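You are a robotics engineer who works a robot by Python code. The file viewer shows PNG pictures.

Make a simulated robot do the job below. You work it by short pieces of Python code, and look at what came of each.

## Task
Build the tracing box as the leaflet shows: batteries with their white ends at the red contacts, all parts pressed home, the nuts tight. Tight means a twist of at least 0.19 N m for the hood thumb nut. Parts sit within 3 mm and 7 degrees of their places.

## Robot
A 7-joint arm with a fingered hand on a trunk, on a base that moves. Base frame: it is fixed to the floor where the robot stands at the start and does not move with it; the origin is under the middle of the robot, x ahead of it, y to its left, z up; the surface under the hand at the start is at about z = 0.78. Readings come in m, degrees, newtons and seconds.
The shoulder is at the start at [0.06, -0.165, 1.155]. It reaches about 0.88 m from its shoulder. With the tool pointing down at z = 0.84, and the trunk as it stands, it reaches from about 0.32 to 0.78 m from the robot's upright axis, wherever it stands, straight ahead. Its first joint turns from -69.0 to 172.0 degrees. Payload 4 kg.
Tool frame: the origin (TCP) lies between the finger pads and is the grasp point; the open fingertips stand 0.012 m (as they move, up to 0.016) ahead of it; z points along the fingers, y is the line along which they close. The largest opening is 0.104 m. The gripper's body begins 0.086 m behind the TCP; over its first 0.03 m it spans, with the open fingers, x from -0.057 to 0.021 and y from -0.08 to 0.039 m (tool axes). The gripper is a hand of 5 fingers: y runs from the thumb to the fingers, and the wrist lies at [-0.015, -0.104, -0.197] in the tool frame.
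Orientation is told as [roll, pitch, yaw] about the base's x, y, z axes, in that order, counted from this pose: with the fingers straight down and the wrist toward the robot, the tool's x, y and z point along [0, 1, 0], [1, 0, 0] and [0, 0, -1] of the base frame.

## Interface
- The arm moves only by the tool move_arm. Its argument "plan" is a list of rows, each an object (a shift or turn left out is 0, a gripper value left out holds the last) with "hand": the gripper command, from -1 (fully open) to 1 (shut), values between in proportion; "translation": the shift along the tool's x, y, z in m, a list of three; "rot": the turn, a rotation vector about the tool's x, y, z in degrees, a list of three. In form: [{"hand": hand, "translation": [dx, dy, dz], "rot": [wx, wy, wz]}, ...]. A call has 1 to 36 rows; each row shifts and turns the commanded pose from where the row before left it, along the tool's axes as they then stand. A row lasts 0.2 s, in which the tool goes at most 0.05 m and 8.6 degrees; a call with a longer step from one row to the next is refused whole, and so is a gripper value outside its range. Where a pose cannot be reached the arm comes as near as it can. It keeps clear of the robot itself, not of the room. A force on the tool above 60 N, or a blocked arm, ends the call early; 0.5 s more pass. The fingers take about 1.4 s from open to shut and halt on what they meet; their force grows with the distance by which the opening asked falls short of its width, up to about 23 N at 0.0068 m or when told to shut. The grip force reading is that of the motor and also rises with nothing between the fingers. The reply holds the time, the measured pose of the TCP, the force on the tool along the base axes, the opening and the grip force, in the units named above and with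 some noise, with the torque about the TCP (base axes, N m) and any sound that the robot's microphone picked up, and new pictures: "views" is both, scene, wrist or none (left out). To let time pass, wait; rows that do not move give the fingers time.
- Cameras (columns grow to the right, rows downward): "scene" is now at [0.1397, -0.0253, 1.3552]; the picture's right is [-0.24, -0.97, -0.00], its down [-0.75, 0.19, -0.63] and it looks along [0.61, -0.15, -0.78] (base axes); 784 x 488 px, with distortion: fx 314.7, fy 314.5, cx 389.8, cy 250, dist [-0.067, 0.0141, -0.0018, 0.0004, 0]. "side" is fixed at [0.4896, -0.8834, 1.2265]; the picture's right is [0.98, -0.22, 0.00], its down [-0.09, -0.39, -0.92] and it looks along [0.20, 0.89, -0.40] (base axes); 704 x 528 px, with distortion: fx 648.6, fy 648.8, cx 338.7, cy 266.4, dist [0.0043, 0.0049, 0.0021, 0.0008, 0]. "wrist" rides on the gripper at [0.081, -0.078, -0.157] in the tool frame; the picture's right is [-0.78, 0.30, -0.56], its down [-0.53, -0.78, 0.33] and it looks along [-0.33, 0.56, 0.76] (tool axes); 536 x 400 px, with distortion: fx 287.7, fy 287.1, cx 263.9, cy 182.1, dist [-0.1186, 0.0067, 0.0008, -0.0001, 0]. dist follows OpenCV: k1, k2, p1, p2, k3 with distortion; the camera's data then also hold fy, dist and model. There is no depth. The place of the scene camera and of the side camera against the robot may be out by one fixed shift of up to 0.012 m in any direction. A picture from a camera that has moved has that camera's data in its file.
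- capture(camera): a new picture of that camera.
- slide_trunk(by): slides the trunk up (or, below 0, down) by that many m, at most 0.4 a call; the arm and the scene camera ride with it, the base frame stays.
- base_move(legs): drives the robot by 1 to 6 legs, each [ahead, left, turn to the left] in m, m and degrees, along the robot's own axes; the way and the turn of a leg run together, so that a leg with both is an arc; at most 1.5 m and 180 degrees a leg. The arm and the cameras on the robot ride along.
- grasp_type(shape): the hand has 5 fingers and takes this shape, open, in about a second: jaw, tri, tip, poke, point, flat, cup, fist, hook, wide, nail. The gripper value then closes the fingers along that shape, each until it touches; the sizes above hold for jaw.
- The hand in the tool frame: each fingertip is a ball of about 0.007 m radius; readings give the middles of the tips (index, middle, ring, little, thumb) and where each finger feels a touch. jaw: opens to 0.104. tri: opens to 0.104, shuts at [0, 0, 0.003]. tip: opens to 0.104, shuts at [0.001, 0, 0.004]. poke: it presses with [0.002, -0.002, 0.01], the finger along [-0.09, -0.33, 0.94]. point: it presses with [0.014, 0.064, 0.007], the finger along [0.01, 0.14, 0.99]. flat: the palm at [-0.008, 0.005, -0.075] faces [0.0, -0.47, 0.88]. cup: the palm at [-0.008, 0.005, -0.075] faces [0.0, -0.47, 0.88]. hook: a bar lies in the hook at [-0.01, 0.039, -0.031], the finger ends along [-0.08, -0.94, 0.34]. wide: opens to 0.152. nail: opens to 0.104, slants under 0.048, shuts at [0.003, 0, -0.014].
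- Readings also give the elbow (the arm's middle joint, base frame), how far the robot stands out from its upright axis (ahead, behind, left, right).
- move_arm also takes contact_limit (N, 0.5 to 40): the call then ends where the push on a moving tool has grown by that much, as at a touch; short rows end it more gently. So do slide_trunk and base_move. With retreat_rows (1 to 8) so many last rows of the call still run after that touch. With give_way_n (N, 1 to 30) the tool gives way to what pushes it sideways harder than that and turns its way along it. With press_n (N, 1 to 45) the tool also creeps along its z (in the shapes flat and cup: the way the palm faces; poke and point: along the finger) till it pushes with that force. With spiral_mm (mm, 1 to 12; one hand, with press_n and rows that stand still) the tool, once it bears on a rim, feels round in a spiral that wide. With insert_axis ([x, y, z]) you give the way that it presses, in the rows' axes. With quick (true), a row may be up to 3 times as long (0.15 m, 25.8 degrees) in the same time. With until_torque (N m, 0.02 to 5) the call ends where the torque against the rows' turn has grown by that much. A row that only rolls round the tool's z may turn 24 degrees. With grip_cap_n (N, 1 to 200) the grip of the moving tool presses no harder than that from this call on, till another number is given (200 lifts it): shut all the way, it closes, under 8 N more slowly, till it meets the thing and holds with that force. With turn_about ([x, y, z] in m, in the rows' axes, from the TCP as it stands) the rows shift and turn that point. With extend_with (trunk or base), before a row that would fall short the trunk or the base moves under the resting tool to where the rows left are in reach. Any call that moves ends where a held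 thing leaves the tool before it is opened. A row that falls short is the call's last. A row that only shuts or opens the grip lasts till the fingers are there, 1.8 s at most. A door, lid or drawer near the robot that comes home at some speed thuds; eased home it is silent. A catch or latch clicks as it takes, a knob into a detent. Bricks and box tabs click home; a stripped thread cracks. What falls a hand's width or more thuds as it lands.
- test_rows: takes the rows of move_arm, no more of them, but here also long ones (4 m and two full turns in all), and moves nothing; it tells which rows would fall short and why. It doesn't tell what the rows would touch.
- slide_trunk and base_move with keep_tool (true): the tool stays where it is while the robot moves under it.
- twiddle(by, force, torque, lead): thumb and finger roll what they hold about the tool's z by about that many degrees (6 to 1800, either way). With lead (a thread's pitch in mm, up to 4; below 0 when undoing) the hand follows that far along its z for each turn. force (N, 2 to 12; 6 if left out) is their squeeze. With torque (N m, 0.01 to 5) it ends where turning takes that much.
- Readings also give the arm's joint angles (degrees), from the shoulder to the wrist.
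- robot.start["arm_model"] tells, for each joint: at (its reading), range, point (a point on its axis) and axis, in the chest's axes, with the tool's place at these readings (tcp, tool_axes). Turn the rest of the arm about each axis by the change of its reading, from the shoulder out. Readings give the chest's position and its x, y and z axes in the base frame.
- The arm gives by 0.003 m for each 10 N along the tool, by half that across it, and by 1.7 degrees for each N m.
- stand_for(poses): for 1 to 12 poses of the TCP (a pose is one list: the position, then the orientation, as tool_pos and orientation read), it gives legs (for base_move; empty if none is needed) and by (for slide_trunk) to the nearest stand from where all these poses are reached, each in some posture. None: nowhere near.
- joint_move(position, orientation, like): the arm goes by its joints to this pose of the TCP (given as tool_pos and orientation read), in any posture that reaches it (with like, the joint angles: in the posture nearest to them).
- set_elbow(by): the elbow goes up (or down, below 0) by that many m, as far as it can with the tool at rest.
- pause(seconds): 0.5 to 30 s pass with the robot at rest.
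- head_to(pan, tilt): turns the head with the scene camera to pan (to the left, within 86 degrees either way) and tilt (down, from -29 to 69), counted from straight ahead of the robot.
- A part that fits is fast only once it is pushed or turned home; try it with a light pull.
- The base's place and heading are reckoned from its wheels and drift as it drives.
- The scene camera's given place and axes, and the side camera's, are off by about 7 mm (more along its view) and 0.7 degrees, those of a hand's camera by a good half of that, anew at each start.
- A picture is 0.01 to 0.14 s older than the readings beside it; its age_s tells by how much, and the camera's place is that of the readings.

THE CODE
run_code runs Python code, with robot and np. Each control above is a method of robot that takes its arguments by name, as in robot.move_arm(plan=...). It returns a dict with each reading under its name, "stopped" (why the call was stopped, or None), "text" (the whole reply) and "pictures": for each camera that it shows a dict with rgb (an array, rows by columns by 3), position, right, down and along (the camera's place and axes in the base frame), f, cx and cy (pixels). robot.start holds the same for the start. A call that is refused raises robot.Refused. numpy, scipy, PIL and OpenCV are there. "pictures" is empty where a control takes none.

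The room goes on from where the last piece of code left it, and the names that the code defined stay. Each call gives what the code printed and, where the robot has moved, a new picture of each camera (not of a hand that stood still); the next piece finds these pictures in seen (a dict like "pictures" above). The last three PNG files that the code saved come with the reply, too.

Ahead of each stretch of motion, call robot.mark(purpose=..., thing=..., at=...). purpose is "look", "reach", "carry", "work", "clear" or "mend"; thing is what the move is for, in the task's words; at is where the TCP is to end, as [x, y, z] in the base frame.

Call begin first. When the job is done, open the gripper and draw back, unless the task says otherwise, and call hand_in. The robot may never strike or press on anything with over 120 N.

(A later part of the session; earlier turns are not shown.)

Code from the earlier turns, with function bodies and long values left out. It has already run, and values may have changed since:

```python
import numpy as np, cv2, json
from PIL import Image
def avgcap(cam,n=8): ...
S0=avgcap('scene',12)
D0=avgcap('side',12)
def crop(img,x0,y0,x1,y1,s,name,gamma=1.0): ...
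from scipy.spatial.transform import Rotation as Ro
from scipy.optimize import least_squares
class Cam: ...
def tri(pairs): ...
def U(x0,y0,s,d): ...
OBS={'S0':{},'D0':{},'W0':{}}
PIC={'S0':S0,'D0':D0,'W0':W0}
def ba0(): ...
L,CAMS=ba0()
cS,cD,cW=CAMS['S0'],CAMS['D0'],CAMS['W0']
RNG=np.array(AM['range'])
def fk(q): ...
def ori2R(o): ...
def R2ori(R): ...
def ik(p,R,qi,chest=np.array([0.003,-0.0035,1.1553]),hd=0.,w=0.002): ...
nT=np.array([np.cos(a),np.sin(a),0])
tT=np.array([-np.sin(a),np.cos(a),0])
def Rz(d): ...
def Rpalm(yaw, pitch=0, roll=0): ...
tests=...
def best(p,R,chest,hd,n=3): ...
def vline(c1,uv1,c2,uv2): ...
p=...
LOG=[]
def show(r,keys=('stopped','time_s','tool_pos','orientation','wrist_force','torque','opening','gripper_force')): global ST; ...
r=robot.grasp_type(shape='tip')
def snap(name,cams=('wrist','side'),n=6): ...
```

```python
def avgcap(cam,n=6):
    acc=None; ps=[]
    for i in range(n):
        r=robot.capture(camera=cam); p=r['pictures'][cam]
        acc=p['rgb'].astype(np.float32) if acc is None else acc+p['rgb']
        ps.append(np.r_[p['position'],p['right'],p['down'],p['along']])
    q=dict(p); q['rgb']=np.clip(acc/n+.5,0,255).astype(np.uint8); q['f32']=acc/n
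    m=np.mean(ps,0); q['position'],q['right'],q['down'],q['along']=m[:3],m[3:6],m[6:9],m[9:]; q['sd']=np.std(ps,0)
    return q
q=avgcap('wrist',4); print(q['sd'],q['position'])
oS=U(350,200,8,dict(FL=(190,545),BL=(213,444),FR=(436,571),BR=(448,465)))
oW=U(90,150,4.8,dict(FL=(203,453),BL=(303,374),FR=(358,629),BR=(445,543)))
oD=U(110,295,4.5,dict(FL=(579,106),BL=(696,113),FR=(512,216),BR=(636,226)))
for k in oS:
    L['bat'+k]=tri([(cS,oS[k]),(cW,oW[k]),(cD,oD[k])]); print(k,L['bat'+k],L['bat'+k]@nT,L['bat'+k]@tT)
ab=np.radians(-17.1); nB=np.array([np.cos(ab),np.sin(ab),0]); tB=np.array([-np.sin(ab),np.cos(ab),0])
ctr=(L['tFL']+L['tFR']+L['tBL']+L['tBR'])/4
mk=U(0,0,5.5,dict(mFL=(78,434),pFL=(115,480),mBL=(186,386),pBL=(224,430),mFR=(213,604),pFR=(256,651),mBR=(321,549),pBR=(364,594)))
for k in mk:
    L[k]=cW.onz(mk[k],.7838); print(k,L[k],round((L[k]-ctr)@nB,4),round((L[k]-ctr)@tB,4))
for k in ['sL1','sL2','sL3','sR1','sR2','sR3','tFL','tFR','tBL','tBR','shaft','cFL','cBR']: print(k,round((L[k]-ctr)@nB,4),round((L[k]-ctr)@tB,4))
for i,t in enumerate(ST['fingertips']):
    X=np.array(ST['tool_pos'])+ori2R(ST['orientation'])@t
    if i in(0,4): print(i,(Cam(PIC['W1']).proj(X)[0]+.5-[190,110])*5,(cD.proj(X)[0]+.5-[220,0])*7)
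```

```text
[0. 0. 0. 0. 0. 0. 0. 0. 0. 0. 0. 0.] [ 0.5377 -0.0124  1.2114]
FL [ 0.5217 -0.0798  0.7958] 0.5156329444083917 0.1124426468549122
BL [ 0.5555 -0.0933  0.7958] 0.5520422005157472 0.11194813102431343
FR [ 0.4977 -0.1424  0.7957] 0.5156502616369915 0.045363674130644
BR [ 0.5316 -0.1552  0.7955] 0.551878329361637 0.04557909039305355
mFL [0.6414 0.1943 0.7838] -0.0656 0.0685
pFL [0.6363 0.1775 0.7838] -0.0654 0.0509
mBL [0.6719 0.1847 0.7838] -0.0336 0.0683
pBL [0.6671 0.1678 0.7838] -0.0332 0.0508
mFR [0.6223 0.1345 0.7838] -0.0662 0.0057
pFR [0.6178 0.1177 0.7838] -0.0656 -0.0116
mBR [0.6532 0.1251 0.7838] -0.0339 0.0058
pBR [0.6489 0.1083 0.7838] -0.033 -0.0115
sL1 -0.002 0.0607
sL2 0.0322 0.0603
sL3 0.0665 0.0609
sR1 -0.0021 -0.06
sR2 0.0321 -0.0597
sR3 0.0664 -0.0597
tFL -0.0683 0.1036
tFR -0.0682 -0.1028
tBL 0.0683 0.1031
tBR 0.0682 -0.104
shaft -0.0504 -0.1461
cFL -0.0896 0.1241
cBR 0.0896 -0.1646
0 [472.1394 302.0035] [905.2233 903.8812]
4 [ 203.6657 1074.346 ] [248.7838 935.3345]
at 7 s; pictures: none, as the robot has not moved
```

```python
from scipy.spatial.transform import Slerp
def cur(): return np.array(ST['tool_pos']),ori2R(ST['orientation'])
def down(yaw): return ori2R([0,0,yaw])
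def hv(op,full=0.104): return float(np.clip(1-2*op/full,-1,1))
def rows_from(poses,p0=None,R0=None):
    if p0 is None: p0,R0=cur()
    rows=[]
    for p,R,h in poses:
        row={'translation':[float(v) for v in R0.T@(p-p0)],'rot':[float(v) for v in np.degrees(Ro.from_matrix(R0.T@R).as_rotvec())]}
        if h is not None: row['hand']=float(h)
        rows.append(row); p0,R0=p,R
    return rows
def path(wps,v=0.036,w=7.0,blend=0.03,h0=None,p0=None,R0=None,acc=0.012):
    """wps: list of (pos,R,hand). rounded corners, eased ends; returns poses"""
    if p0 is None: p0,R0=cur()
    P=[np.array(p0,float)]+[np.array(a[0],float) for a in wps]; Rs=[R0]+[a[1] for a in wps]; H=[h0]+[a[2] if len(a)>2 else None for a in wps]
    n=len(P)-1
    ang=[np.degrees(np.linalg.norm(Ro.from_matrix(Rs[i].T@Rs[i+1]).as_rotvec())) for i in range(n)]
    seg=[max(np.linalg.norm(P[i+1]-P[i]),ang[i]/w*v,1e-5) for i in range(n)]
    S=np.r_[0,np.cumsum(seg)]; sl=Slerp(S,Ro.from_matrix(np.array(Rs)))
    lin=lambda s:np.array([np.interp(s,S,[p[k] for p in P]) for k in range(3)])
    def pos(s):
        for i in range(1,n):
            b=min(blend,seg[i-1]*.5,seg[i]*.5)
            if abs(s-S[i])<b:
                u=(s-S[i]+b)/(2*b); return (1-u)**2*lin(S[i]-b)+2*u*(1-u)*P[i]+u*u*lin(S[i]+b)
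        return lin(s)
    T=S[-1]; N=1
    while True:
        st=np.array([min(v,acc*(k+.7),acc*.75*(N-k-.4)) for k in range(N)])
        if st.sum()>=T: break
        N+=1
    ss=np.cumsum(st)*T/st.sum(); ss[-1]=T; out=[]
    for s in ss:
        i=min(int(np.searchsorted(S,s-1e-9)),n); h=H[i]
        if h is not None and H[i-1] is not None: h=H[i-1]+(h-H[i-1])*(s-S[i-1])/seg[i-1]
        out.append((pos(s),sl(min(s,T)).as_matrix(),h))
    return out
def go(wps,test=True,extra=0,kw={},**k):
    rows=rows_from(path(wps,**k))+[{} for _ in range(extra)]
    rows=[r if r else {'translation':[0,0,0]} for r in rows]
    if test:
        t=robot.test_rows(plan=rows[:36])
        if 'short' in t['text'] and not OKTXT(t['text']): print('TEST:',t['text']); return None
    while rows:
        r=show(robot.move_arm(plan=rows[:36],**kw)); rows=rows[36:]
        if r['stopped']: break
    return r
tgt=L['batBL']+[-0.003,0,0.06]
rows=rows_from(path([(tgt,down(-21),hv(.022))],h0=-1))
print(len(rows)); t=robot.test_rows(plan=rows); print(t)
```

```text
9
{'stopped': None, 'text': 'every row is in reach\nfingertips at the last pose, as now bent (base frame): [[0.606, -0.113, 0.854], [0.544, -0.099, 0.903], [0.536, -0.113, 0.911], [0.531, -0.123, 0.918], [0.495, -0.071, 0.854]]', 'every row is in reach': '', 'fingertips at the last pose, as now bent (base frame)': [[0.606, -0.113, 0.854], [0.544, -0.099, 0.903], [0.536, -0.113, 0.911], [0.531, -0.123, 0.918], [0.495, -0.071, 0.854]], 'pictures': {}}
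at 9 s; pictures: scene, wrist, side
```

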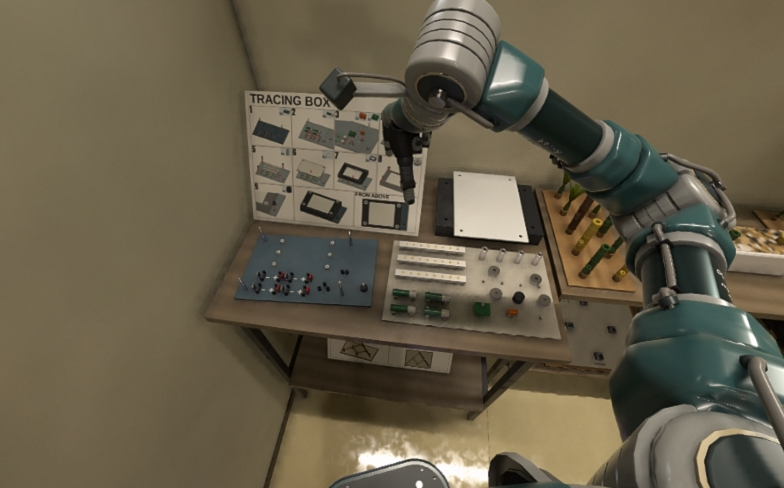

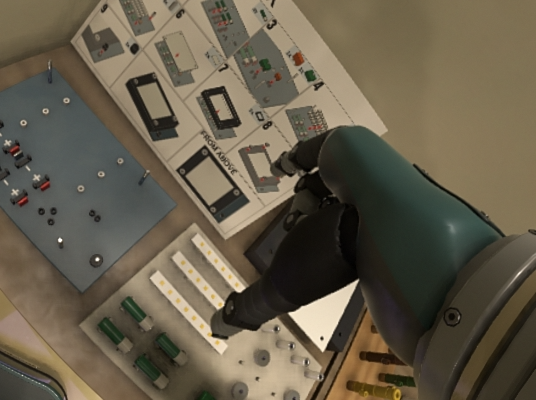

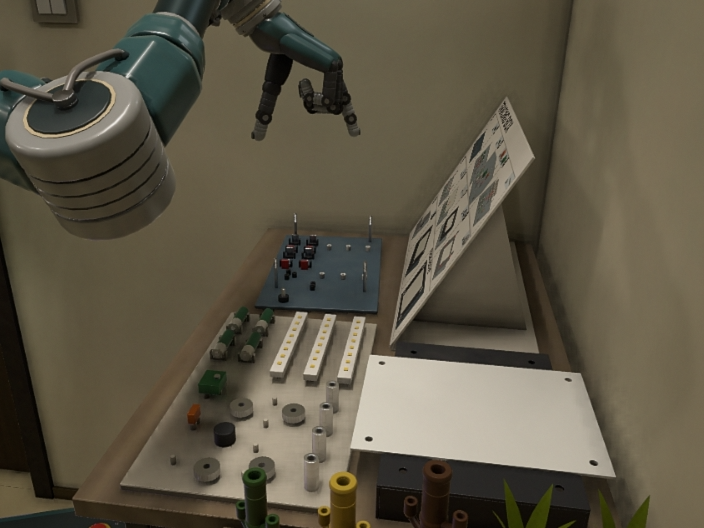

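```python
def go(wps,test=True,extra=0,kw={},**k):
    rows=rows_from(path(wps,**k))+[{'translation':[0,0,0]} for _ in range(extra)]
    if test:
        t=robot.test_rows(plan=rows[:36])
        if not t['text'].startswith('every row'): print('TEST:',t['text']); raise RuntimeError('reach')
    while rows:
        r=show(robot.move_arm(plan=rows[:36],**kw)); rows=rows[36:]
        if r['stopped']: break
    return r
def mark(p,thing,at): robot.mark(purpose=p,thing=thing,at=[round(float(v),4) for v in at])
mark('reach','first battery',L['batBL'])
r=go([(tgt,down(-21),hv(.022))],h0=-1); print(r['text'])
snap('2',('wrist','side','scene'))
crop(PIC['W2']['rgb'],0,0,400,400,3.3,'a.png',.8)
crop(PIC['D2']['rgb'],200,160,360,380,5,'b.png',.6)
```

```text
stopped=None | time_s=12.0 | tool_pos=[0.5506, -0.0928, 0.8555] | orientation=[0.2, 0.3, -20.8] | wrist_force=[-0.1, 0.0, 1.0] | torque=[0.0, -0.02, 0.01] | opening=0.0183 | gripper_force=0.1
    joints allow a turn about the tool's z of : [270.0, -70.0]
time_s: 12.0
tool_pos: [0.5506, -0.0928, 0.8555]
orientation: [0.2, 0.3, -20.8]
wrist_force: [-0.1, 0.0, 1.0]
torque: [0.0, -0.02, 0.01]
opening: 0.0183
gripper_force: 0.1
shape: tip
fingertips: [[0.0002, 0.0185, 0.0036], [-0.0088, -0.0042, -0.0464], [-0.0253, -0.0083, -0.0542], [-0.0375, -0.0076, -0.0622], [0.0002, -0.0184, 0.0029]]
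joint angles: [52.0, 48.8, -70.2, 132.7, -152.1, 101.9, -88.4]
elbow: [0.3582, -0.3745, 1.0146]
joints allow a turn about the tool's z of: [270.0, -70.0]
trunk travel left (down, up): [-0.65, 0.26]
robot x, y, heading: [0.1095, 0.0341, 0.0]
stands out: [0.487, 0.24, 0.24, 0.483]
chest position: [0.1127, 0.0323, 1.1542]
chest axes: [[1.0, -0.0014, -0.002], [0.0014, 1.0, 0.0026], [0.002, -0.0026, 1.0]]
head pan, tilt: [-14.1, 50.8]
at 12 s; pictures: scene, wrist, side, a.png, b.png
```

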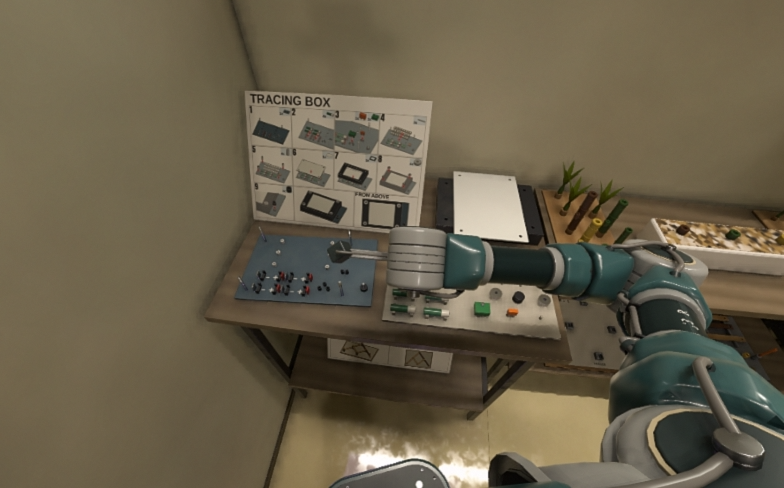

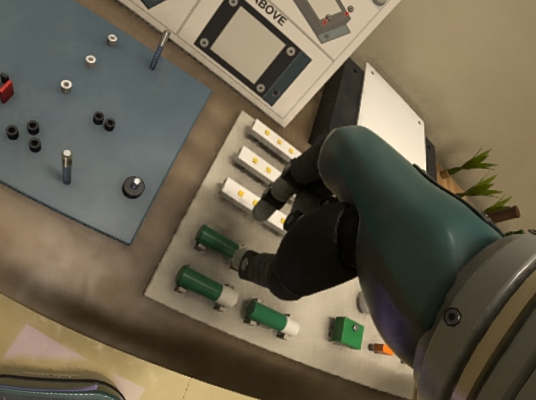

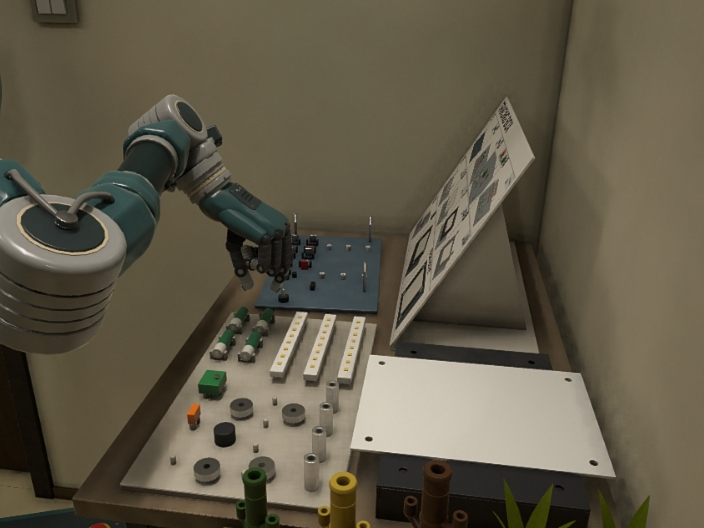

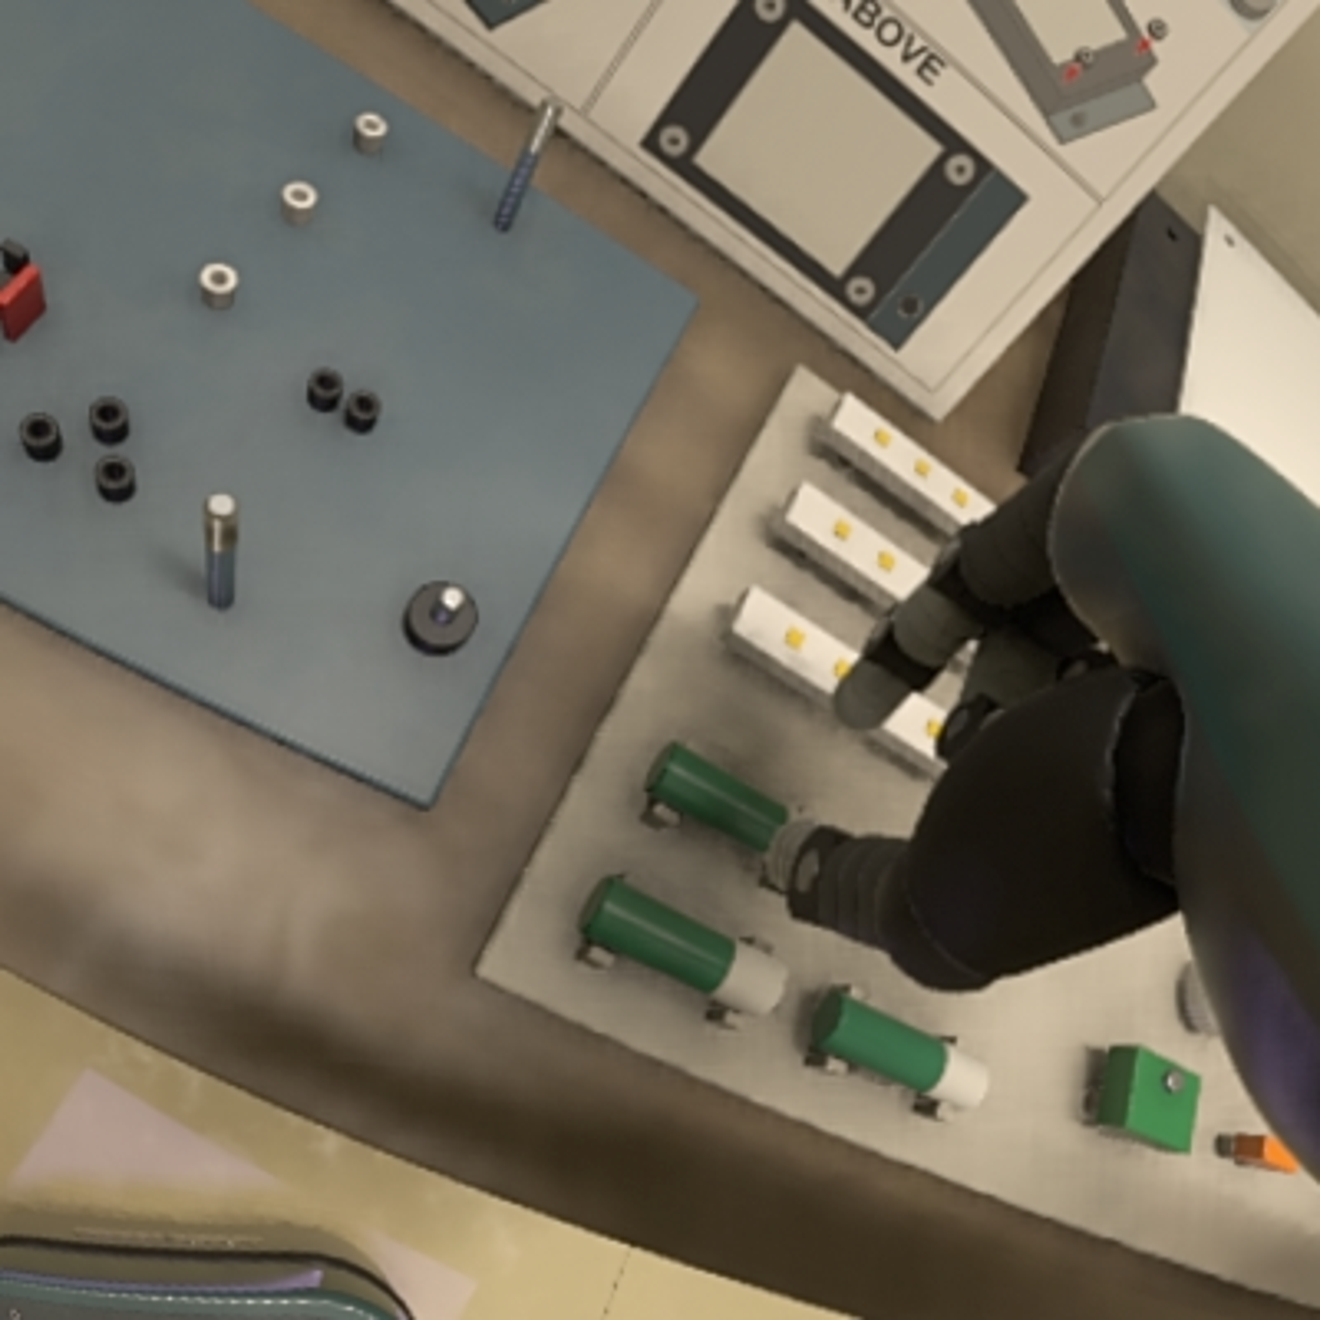

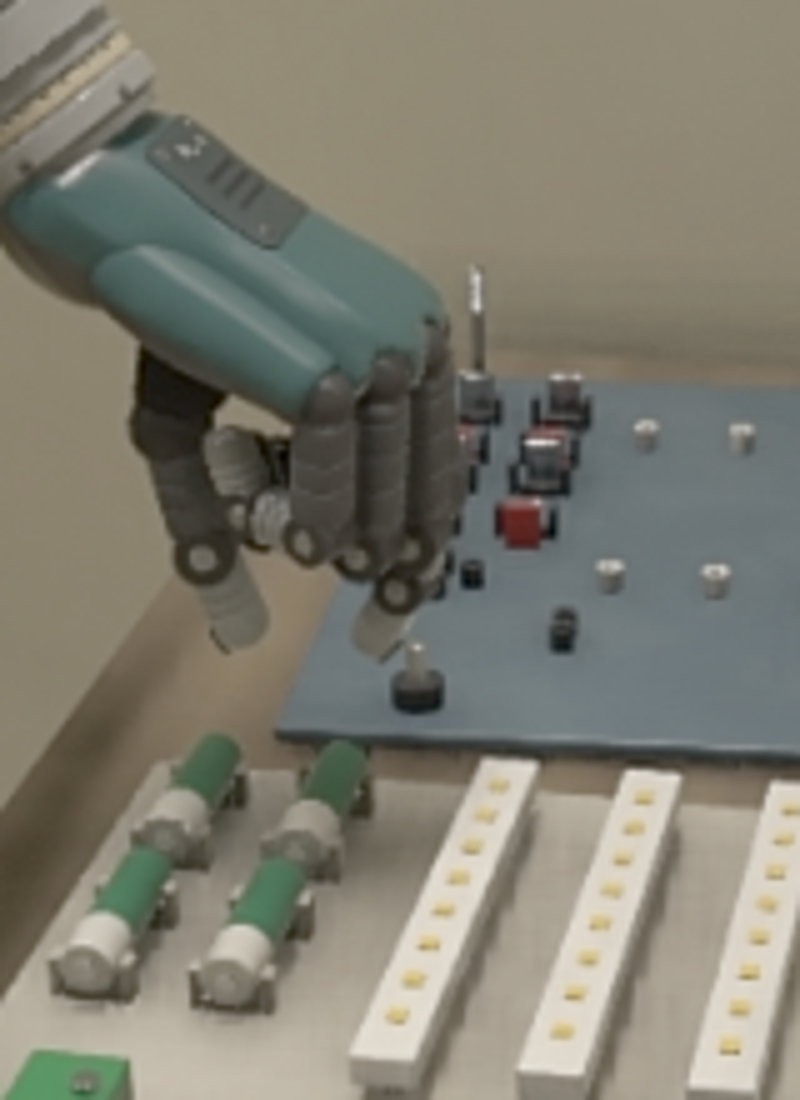

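```python
from scipy.ndimage import map_coordinates, gaussian_filter, gaussian_filter1d
def gray(name): return PIC[name]['f32'].mean(2)
def samp(img,uv): return map_coordinates(img,[uv[:,1],uv[:,0]],order=3,mode='nearest')
def ortho(cam,z,c,hw,hh,res=0.0002,yaw=-17.1,gamma=.8,grid=None):
    a=np.radians(yaw); n=np.array([np.cos(a),np.sin(a),0]); t=np.array([-np.sin(a),np.cos(a),0])
    us=np.arange(-hw,hw+res/2,res); vs=np.arange(-hh,hh+res/2,res)
    X=np.array([c[0],c[1],z])-us[None,:,None]*t-vs[:,None,None]*n
    uv=cam.proj(X.reshape(-1,3)).reshape(len(vs),len(us),2).astype(np.float32)
    im=cv2.remap(cam.img,uv[...,0],uv[...,1],cv2.INTER_CUBIC)
    im=(255*(im/255.)**gamma).astype(np.uint8)
    return im
def circ(cam,img,C,r,pol,win=0.0015,ang=None,fixr=False,it=3):
    """horizontal circle; pol=+1 inside brighter"""
    C=np.array(C,float); ang=np.linspace(0,2*np.pi,48,endpoint=False) if ang is None else ang
    D=np.c_[np.cos(ang),np.sin(ang),0*ang]
    for k in range(it):
        s=np.linspace(-win,win,41); X=C+(r+s)[None,:,None]*D[:,None,:]
        v=samp(img,cam.proj(X.reshape(-1,3))).reshape(len(ang),-1)
        g=-pol*np.gradient(gaussian_filter1d(v,1,axis=1),axis=1); j=g[:,1:-1].argmax(1)+1; w=g[np.arange(len(ang)),j]; w=np.clip(w/np.percentile(w,70),0,1)
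        E=(r+s[j])[:,None]*D[:,:2]
        o=least_squares(lambda p:np.r_[w*(np.linalg.norm(E-p[:2],axis=1)-p[2]),(p[2]-r)*(30 if fixr else .01)]*1e3,[0,0,r],loss='cauchy',f_scale=.2)
        C[:2]+=o.x[:2]; r=o.x[2]; win=max(win*.7,.0007)
    return C,r,np.median(abs(o.fun))
def blob(img,uv,rad,it=4):
    uv=np.array(uv,float)
    for k in range(it):
        g=np.mgrid[-rad:rad:31j,-rad:rad:31j].reshape(2,-1).T; g=g[np.linalg.norm(g,axis=1)<=rad]
        v=samp(img,uv+g); lo=np.percentile(v,30); v=np.clip(v-lo-.25*(v.max()-lo),0,None); uv=uv+(g*v[:,None]).sum(0)/v.sum()
    return uv
OBS['W2']=U(0,0,3.3,dict(sR1=(218,277),sR2=(299,195),sR3=(370,125),tBR=(552,106),bBR=(503,227),tFR=(221,504),bFR=(220,602),shaft=(451,598),cBR=(698,296),cFR=(429,803),trBL=(798,367),trFL=(475,969),l1a=(794,637),l2a=(842,528),l3a=(883,437),gdot=(1175,1081),hBL=(1173,234),dBL=(1229,240),g1=(40,430),g2=(109,413),g3=(115,471),f1=(324,382),f2=(362,405)))
crop(PIC['W1']['rgb'],0,50,200,310,5,'a.png',.8)
crop(PIC['W1']['rgb'],70,210,350,400,5,'b.png',.9)
crop(PIC['W2']['rgb'],215,180,295,290,11,'c.png',.55)
```

```text
at 12 s; pictures: a.png, b.png, c.png
```

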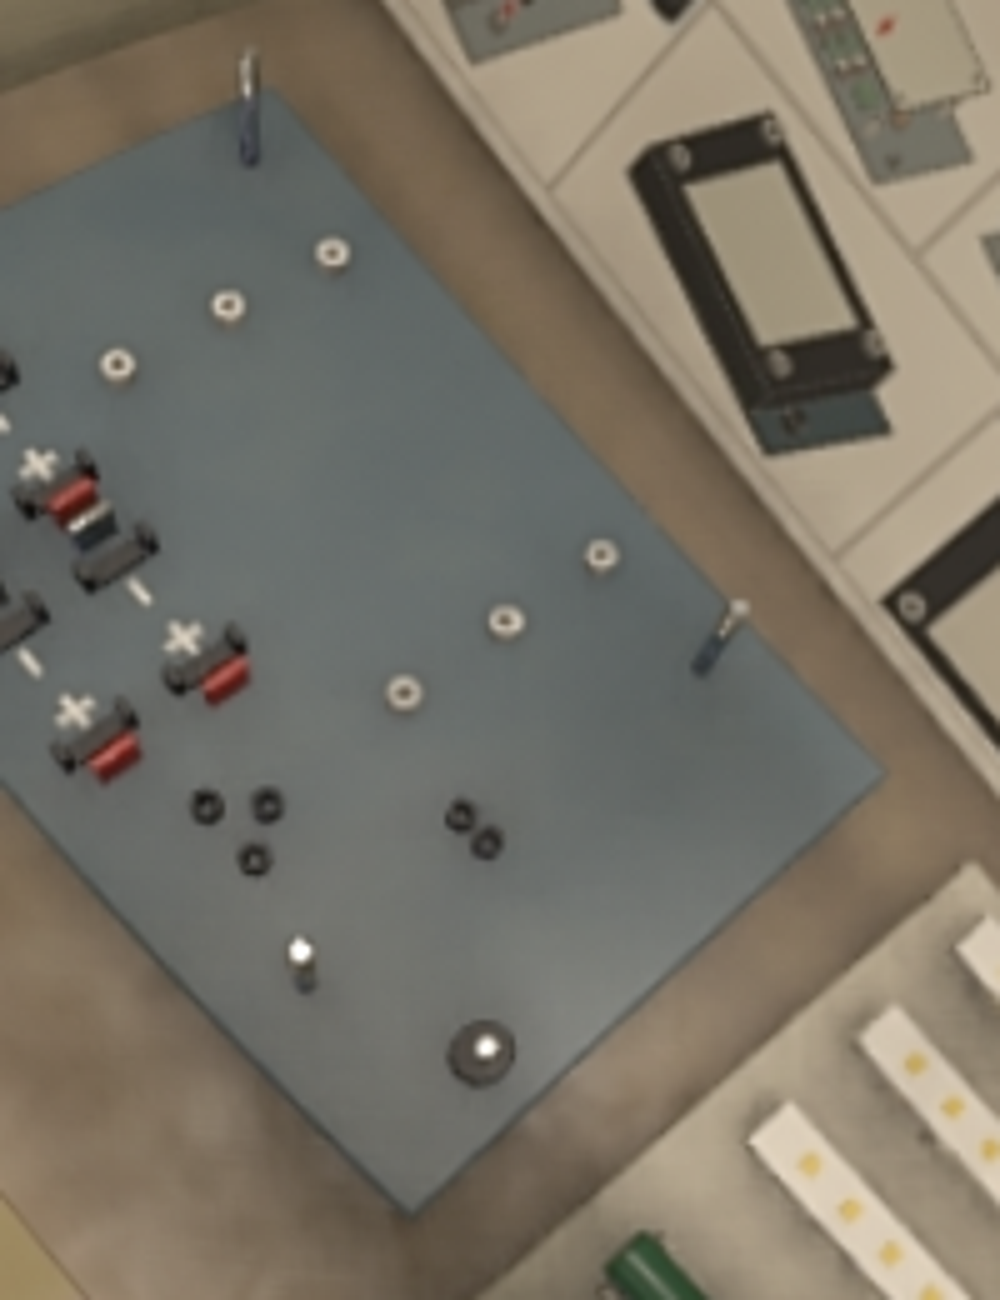

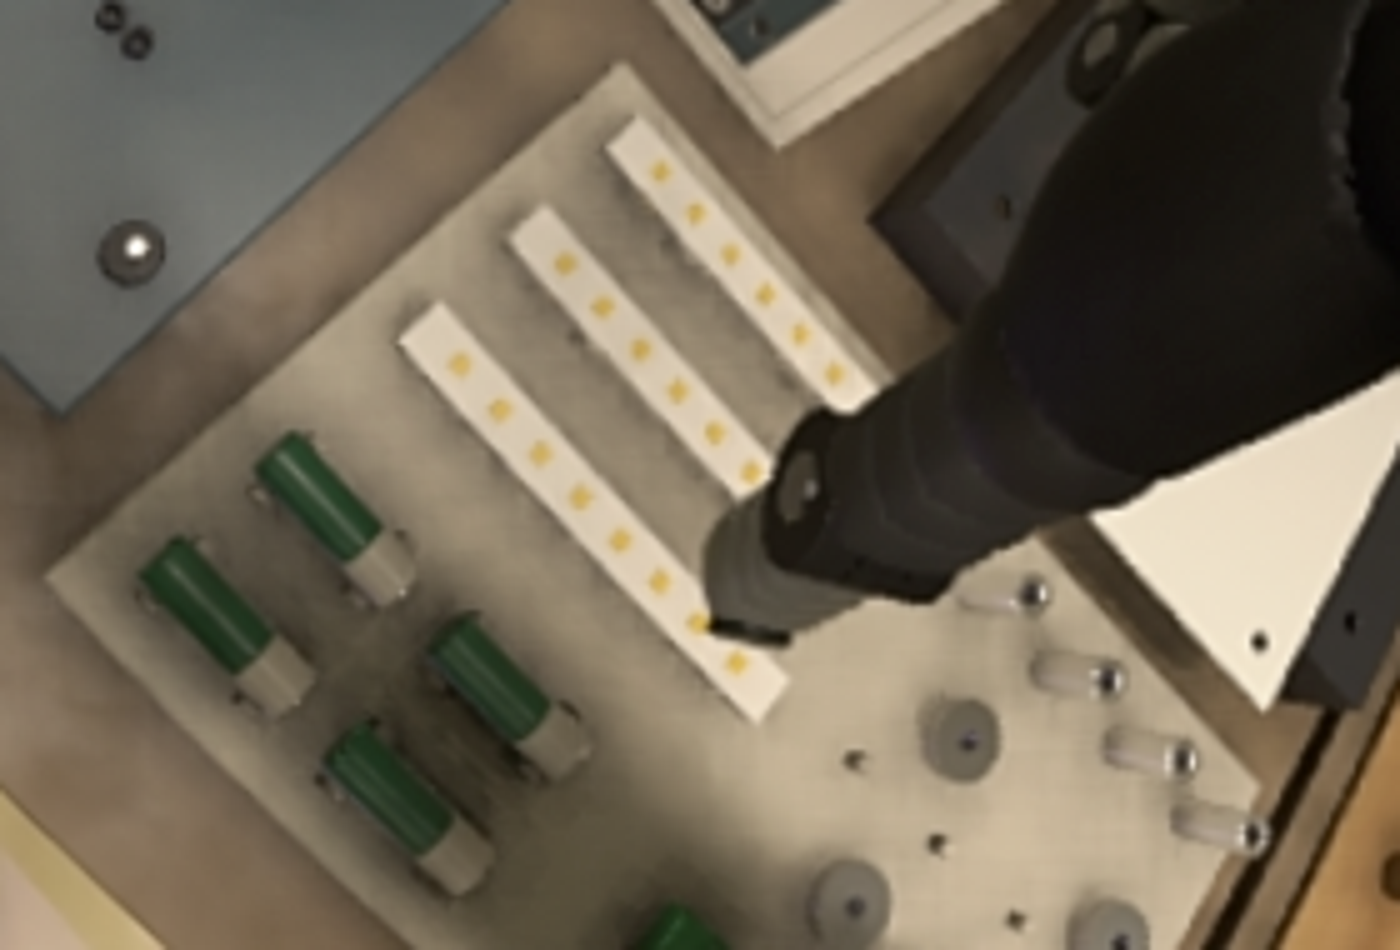

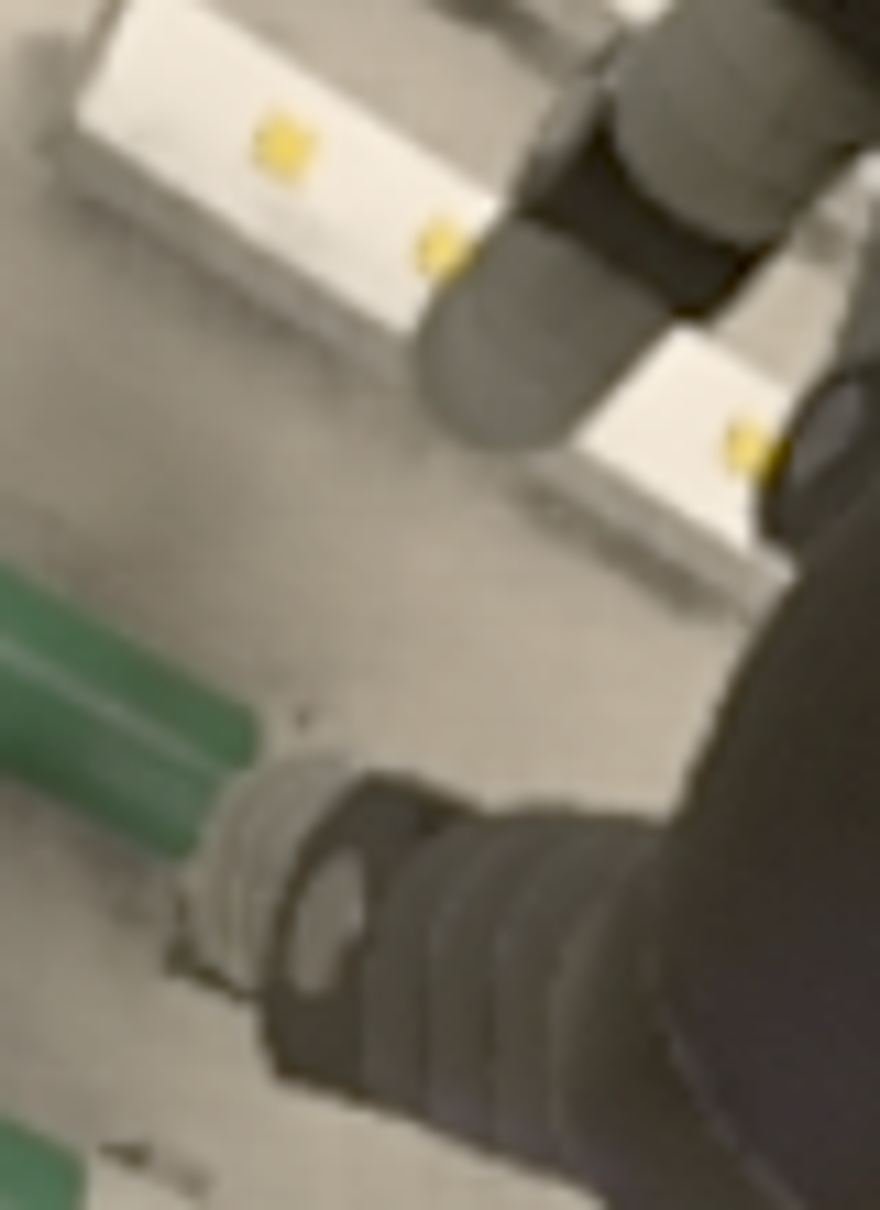

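```python
from scipy.sparse import lil_matrix
OBS['W1']=U(0,50,5,dict(sL1=(117,364),sL2=(228,305),sL3=(333,252),sR1=(404,692),sR2=(506,620),sR3=(601,554),tBL=(249,56),bBL=(250,159),tBR=(739,607),bBR=(702,669),tFR=(300,949),shaft=(486,1046),cBR=(887,771),cFR=(412,1211),
   pBL=(38,464),pBR=(183,637),pFR=(75,711),mBR=(139,591),mFR=(29,663),g1=(206,805),g2=(268,803),g3=(255,858),f1=(461,814),f2=(487,842)))
OBS['W1'].update(U(70,210,5,dict(l1a=(459,364),l1h=(736,663),l2a=(565,263),l3a=(660,171),trFL=(46,576),trBL=(622,62),hFL=(1003,206),dFR=(1259,641),hFR=(1351,622),sp1=(1032,593),sp2=(1107,679),sp3=(1182,759),sp4=(1252,834),n2=(969,740),n1=(855,905))))
OBS['W0'].update(U(0,0,5.5,dict(mFL=(78,434),pFL=(115,480),mBL=(186,386),pBL=(224,430),mFR=(213,604),pFR=(256,651),mBR=(321,549),pBR=(364,594))))
TIPS={'W1':{0:U(190,110,5,{0:(445,292)})[0]},'W2':U(215,180,11,{0:(515,354),4:(313,875)}),'D1':U(220,0,7,{0:(938,918),4:(277,943)}),'D2':U(200,160,5,{0:(381,633),4:(240,624)})}
PRE={'S0','W0'}
def yellow(n):
    f=PIC[n]['f32']; return (f[...,0]+f[...,1])/2-f[...,2]
# all LED dots
for b in '123':
    for i,ch in enumerate('abcdefgh'):
        L[f'l{b}{ch}']=L[f'l{b}a']+(L[f'l{b}h']-L[f'l{b}a'])*i/7 if ch not in 'ah' else L[f'l{b}{ch}']
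for n in ['W0','W1','W2','D0']:
    for k in list(OBS[n]):
        if k[0]=='l': OBS[n][k]=blob(yellow(n),OBS[n][k],3.5 if n!='W2' else 5)
CAL={'w':np.zeros(6),'d':np.zeros(6),'s':np.zeros(6),'pre':np.zeros(3),'pp':{}}
def mkcam(n,cal=None,pp=None):
    cal=cal or CAL; p=PIC[n]; o=cal[n[0].lower()]
    c=Cam(p,o[:3],o[3:])
    if pp is None: pp=cal['pp'].get(n)
    if pp is not None and n[0]=='W':
        piv=np.array(p['st']['tool_pos']) if 'st' in p else c.t
        Q=Ro.from_rotvec(pp[3:]).as_matrix(); c.t=Q@(c.t-piv)+piv+pp[:3]; c.R=Q@c.R
    if n in PRE:
        Q=Ro.from_rotvec([0,0,cal['pre'][2]]).as_matrix(); c.t=Q@c.t+[cal['pre'][0],cal['pre'][1],0]; c.R=Q@c.R
    return c
def tipw(n,i,pp=None):
    st=PIC[n]['st']; v=ori2R(st['orientation'])@np.array(st['fingertips'][i])
    if pp is not None: v=Ro.from_rotvec(pp[3:]).apply(v)+pp[:3]
    return np.array(st['tool_pos'])+v
def ba(verbose=True,tipsig=1.0):
    names=sorted(k for k in set(sum([list(o) for o in OBS.values()],[])) if sum(k in o for o in OBS.values())>=2)
    ix={k:i for i,k in enumerate(names)}
    ws=[n for n in OBS if n[0]=='W']; nb=21+6*len(ws)
    X0=np.array([L[k] if k in L else tri([(mkcam(c),OBS[c][k]) for c in OBS if k in OBS[c]]) for k in names])
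    def unp(x): return {'w':x[:6],'d':x[6:12],'s':x[12:18],'pre':x[18:21],'pp':{n:x[21+6*i:27+6*i] for i,n in enumerate(ws)}}
    sig=np.r_[[.003]*3,[.005]*3,[.008]*3,[.008]*3,[.008]*3,[.008]*3,.006,.006,.008,np.tile([.0003]*3+[.0015]*3,len(ws))]
    ob={c:([ix[k] for k in OBS[c] if k in ix],np.array([OBS[c][k] for k in OBS[c] if k in ix])) for c in OBS}
    def res(x):
        cal=unp(x); X=x[nb:].reshape(-1,3); r=[x[:nb]/sig]
        for c in OBS:
            if len(ob[c][0]): r.append(((mkcam(c,cal).proj(X[ob[c][0]])-ob[c][1])/.25).ravel())
        for c in TIPS:
            cam=mkcam(c,cal); pp=cal['pp'].get('W'+c[1:])
            for i,uv in TIPS[c].items(): r.append((cam.proj(tipw(c,i,pp))[0]-uv)/(tipsig if c[0]=='W' else tipsig*.6))
        return np.concatenate(r)
    x=np.r_[CAL['w'],CAL['d'],CAL['s'],CAL['pre'],np.concatenate([CAL['pp'].get(n,np.zeros(6)) for n in ws]),X0.ravel()]
    for it in range(5):
        r=res(x); J=np.zeros((len(r),len(x)))
        for j in range(nb): d=x.copy(); d[j]+=1e-6; J[:,j]=(res(d)-r)/1e-6
        own=np.full(len(r),-1); k=nb
        for c in OBS: m=len(ob[c][0]); own[k:k+2*m]=np.repeat(ob[c][0],2); k+=2*m
        rows=np.where(own>=0)[0]
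        for a in range(3): d=x.copy(); d[nb+a::3]+=1e-6; J[rows,nb+3*own[rows]+a]=((res(d)-r)/1e-6)[rows]
        w=1/(1+(r/2.)**2) if it>1 else 1/np.sqrt(1+(r/4)**2); w[:nb]=1
        H=J.T@(J*w[:,None])+np.eye(len(x))*1; x=x-np.linalg.solve(H,J.T@(w*r))
    CAL.update(unp(x)); X=x[nb:].reshape(-1,3); sd=np.sqrt(np.diag(np.linalg.inv(H)))
    for k in names: L[k]=X[ix[k]]
    print('wrist',CAL['w']*1e3,'sd',sd[:6]*1e3); print('side',CAL['d']*1e3,'pre',CAL['pre']*1e3)
    for c in OBS:
        e={k:np.linalg.norm(mkcam(c).proj(L[k])[0]-OBS[c][k]) for k in OBS[c] if k in ix}
        if verbose and e: print(c,len(e),round(np.median(list(e.values())),2),{k:round(float(v),1) for k,v in e.items() if v>.7},(CAL['pp'][c]*1e3).round(1) if c in CAL['pp'] else '')
    if verbose:
      for c in TIPS: print(c,{i:(mkcam(c).proj(tipw(c,i,CAL['pp'].get('W'+c[1:])))[0]-uv).round(1) for i,uv in TIPS[c].items()})
    return {k:sd[nb+3*ix[k]:nb+3*ix[k]+3] for k in names}
Lold=dict(L)
sd=ba()
for k in ['sL1','sR1','sR3','tFR','tBR','shaft','l1a','l1h','gdot','n3','g1','g2','g3','f1','f2','pBR','mBR','cFR','trFL']: print(k,L[k],(L[k]-Lold.get(k,L[k]))*1e3,sd[k]*1e3)
```

```text
wrist [ 4.4537  2.0377 -0.7505  0.4521 -0.8434 -2.2749] sd [0.6494 0.5732 0.6009 2.4656 2.5221 2.5429]
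side [-9.4099 -1.4415 10.7645 -6.0018  0.3436 -5.1064] pre [ 0.1194  0.5843 -1.0635]
S0 52 0.18 {'dcFL': 0.7, 'dcFR': 0.8} 
D0 52 0.09 {} 
W0 34 0.15 {'cBR': 0.8} [ 0.  -0.   0.   0.3 -0.4 -0.1]
W2 23 0.13 {} [-0.   0.  -0.   0.8  0.3  0.2]
W1 39 0.09 {} [ 0.1 -0.1 -0.  -0.9 -0.1  0.1]
W1 {0: array([-0.1, -0.4])}
W2 {0: array([-0.7, -0. ]), 4: array([ 0.9, -0.1])}
D1 {0: array([ 0. , -0.2]), 4: array([0. , 0.4])}
D2 {0: array([-0.9,  0.2]), 4: array([ 0.1, -0.5])}
sL1 [0.6944 0.163  0.7969] [-5.402  -5.1242  5.1993] [1.0632 0.9679 1.0754]
sR1 [0.6592 0.0489 0.7972] [-4.9364 -3.9511  5.5816] [0.7367 0.7172 0.8222]
sR3 [0.7239 0.029  0.7969] [-5.8923 -3.9736  6.0099] [0.7697 0.8153 0.8205]
tFR [0.5843 0.0274 0.8377] [-4.139  -4.0083  5.1737] [0.6116 0.5877 0.7405]
tBR [ 0.7128 -0.0129  0.8382] [-5.7054 -3.027   4.9718] [0.6572 0.7239 0.7088]
shaft [ 0.5884 -0.0188  0.808 ] [-4.4059 -3.5479  5.542 ] [0.5446 0.5755 0.6959]
l1a [ 0.5982 -0.1066  0.8072] [-4.3501 -2.6986  5.9733] [0.4937 0.5806 0.6216]
l1h [ 0.5565 -0.2142  0.8071] [-4.1143 -1.5634  6.3359] [0.6435 0.649  0.6903]
gdot [ 0.4831 -0.2359  0.8125] [-2.9892 -1.028   5.9727] [0.7026 0.7922 0.6848]
n3 [ 0.4665 -0.3697  0.8013] [-2.7218  0.6049  6.6215] [1.0749 0.9309 0.9188]
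g1 [0.6082 0.0708 0.7986] [0. 0. 0.] [0.8775 0.761  1.4593]
g2 [0.6163 0.0592 0.7982] [0. 0. 0.] [0.8729 0.7265 1.4248]
g3 [0.6028 0.0536 0.7995] [0. 0. 0.] [0.8403 0.7071 1.4915]
f1 [0.6381 0.0187 0.7992] [0. 0. 0.] [0.8593 0.6604 1.336 ]
f2 [0.6352 0.0091 0.7987] [0. 0. 0.] [0.8362 0.6472 1.3359]
pBR [0.6432 0.1033 0.7909] [-5.6938 -4.9753  7.0544] [1.125  1.0155 2.236 ]
mBR [0.6474 0.1197 0.7909] [-5.7848 -5.3976  7.137 ] [1.1729 1.0894 2.2551]
cFR [ 0.5466 -0.0246  0.7872] [-3.2026 -3.2974  5.4062] [0.5472 0.5928 0.7355]
trFL [ 0.5112 -0.0397  0.7892] [-2.8137 -2.7574  4.9643] [0.5325 0.6143 0.7385]
at 12 s; pictures: none, as the robot has not moved
```

```python
def green(n):
    f=PIC[n]['f32']; return 255*(f[...,1]-f[...,0])/(f.sum(2)+20)
def edgefit(model,x0,views,prior,win=3.0,it=4,draw=None,minw=.35):
    """model(x,cam,name)->(P,N): edge points and outward 3D normals. views: list of (name,cam,img,pol); pol=+1 inside brighter,0 any"""
    x=np.array(x0,float); x0=x.copy(); prior=np.array(prior,float)
    for k in range(it):
        data=[]
        for n,cam,img,pol in views:
            P,N=model(x,cam,n)[:2]; uv=cam.proj(P); 
            T=model(x,cam,n)[2]; tt=cam.proj(P+T*1e-4)-uv; tt/=np.linalg.norm(tt,axis=1)[:,None]
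            nn=np.c_[-tt[:,1],tt[:,0]]; sg=np.sign(((cam.proj(P+N*1e-4)-uv)*nn).sum(1)); nn*=sg[:,None]
            s=np.linspace(-win,win,49); v=samp(img,(uv[:,None]+s[None,:,None]*nn[:,None]).reshape(-1,2)).reshape(len(P),-1)
            g=-np.gradient(gaussian_filter1d(v,2,axis=1),s,axis=1); g=g*pol if pol else abs(g)
            j=g[:,2:-2].argmax(1)+2; w=g[np.arange(len(P)),j]; w=np.clip(w/max(np.percentile(w,70),1e-6),0,1); w[w<minw]=0
            w[(j<=2)|(j>=46)|(uv[:,0]<2)|(uv[:,1]<2)|(uv[:,0]>img.shape[1]-3)|(uv[:,1]>img.shape[0]-3)]=0
            data.append((uv+s[j][:,None]*nn,nn,w))
        def res(x): return np.concatenate([((cam.proj(model(x,cam,n)[0])-d[0])*d[1]).sum(1)*d[2]/.4 for (n,cam,_,_),d in zip(views,data)]+[(x-x0)/prior])
        o=least_squares(res,x,loss='cauchy',x_scale=np.minimum(prior,.01)); x=o.x; win=max(win*.75,1.5)
    if draw:
        tiles=[]
        for (n,cam,_,_),d in zip(views,data):
            uv=cam.proj(model(x,cam,n)[0]); lo=np.maximum(uv.min(0)-10,0).astype(int); hi=np.minimum(uv.max(0)+11,cam.img.shape[1::-1]).astype(int)
            s=min(12,600/max(hi-lo)) if len(views)>1 else min(14,1100/max(hi-lo)); im=cv2.resize((255*(cam.img[lo[1]:hi[1],lo[0]:hi[0]]/255.)**.7).astype(np.uint8),None,fx=s,fy=s,interpolation=cv2.INTER_CUBIC)
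            for p,w in zip(uv,d[2]): cv2.circle(im,tuple(int(v) for v in (p-lo+.5)*s),2,(255,0,0) if w>0 else (0,0,255),-1)
            tiles.append(im)
        tile(tiles,draw)
    return x,np.median(abs(o.fun))*.4
def tile(ts,name,cols=2):
    rows=[ts[i:i+cols] for i in range(0,len(ts),cols)]; W=max(sum(t.shape[1] for t in r) for r in rows); H=sum(max(t.shape[0] for t in r) for r in rows)
    out=np.zeros((H,W,3),np.uint8); y=0
    for r in rows:
        x=0
        for t in r: out[y:y+t.shape[0],x:x+t.shape[1]]=t; x+=t.shape[1]
        y+=max(t.shape[0] for t in r)
    Image.fromarray(out).save(name)
def unit(v): return v/np.linalg.norm(v,axis=-1,keepdims=True)
def batmodel(x,cam,n):
    # x: centre of green section xyz, yaw(rad), pitch, r, half green length
    c=x[:3]; ax=np.array([-np.sin(x[3])*np.cos(x[4]),np.cos(x[3])*np.cos(x[4]),np.sin(x[4])]); r,h=x[5],x[6]
    A=c+np.linspace(-.85,.85,12)[:,None]*h*ax; s=unit(np.cross(ax,A-cam.t))
    P=[A+r*s,A-r*s]; N=[s,-s]; T=[np.tile(ax,(12,1))]*2
    s0=unit(np.cross(ax,c-cam.t)); f=np.cross(ax,s0); f*=np.sign(f@(cam.t-c)); th=np.linspace(-1.1,1.1,9)[:,None]
    for e in (1,-1):
        E=c+e*h*ax; ff=f if (e<0 or (cam.t-E)@ax<0) else -f
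        P.append(E+r*(np.cos(th)*ff+np.sin(th)*s0)); N.append(np.tile(e*ax,(9,1))); T.append(-np.sin(th)*ff+np.cos(th)*s0)
    return np.vstack(P),np.vstack(N),np.vstack(T)
BT={}
for k in ['FL','BL','FR','BR']:
    c=Lold['bat'+k]+[-.0035,-.0025,.0058]+tT*.0075
    vs=[(n,mkcam(n),green(n),1) for n in (['W0','W1','W2','D0'] if k!='BR' else ['W0','W1','D0'])]
    x,e=edgefit(batmodel,np.r_[c,np.radians(-21),0,.0072,.0175],vs,[.01,.01,.01,.1,.002,.002,.005],draw='a.png' if k=='BL' else 'b.png' if k=='FL' else None)
    BT[k]=x; print(k,x[:3],np.degrees(x[3]),x[5:],round(e,2),x[:3]@nT,x[:3]@tT)
Image.fromarray(ortho(mkcam('W1'),.802,BT['BL'][:3]-tT*.04-nT*.018,.08,.04,.000125,-21)).save('c.png')
```

```text
FL [ 0.5203 -0.0768  0.8019] -21.323844570639892 [0.0062 0.0159] 0.13 0.5132739973921634 0.11473418580386117
BL [ 0.5537 -0.0897  0.8017] -21.22166430706648 [0.0061 0.0158] 0.11 0.5490402195940449 0.11468931337280772
FR [ 0.4967 -0.1379  0.8018] -21.243850796600604 [0.0063 0.0159] 0.13 0.5131106633065018 0.049290556962996564
BR [ 0.53   -0.1508  0.8018] -21.52950261147415 [0.0061 0.0158] 0.11 0.548817018258252 0.04918822912003097
at 12 s; pictures: b.png, a.png, c.png
```

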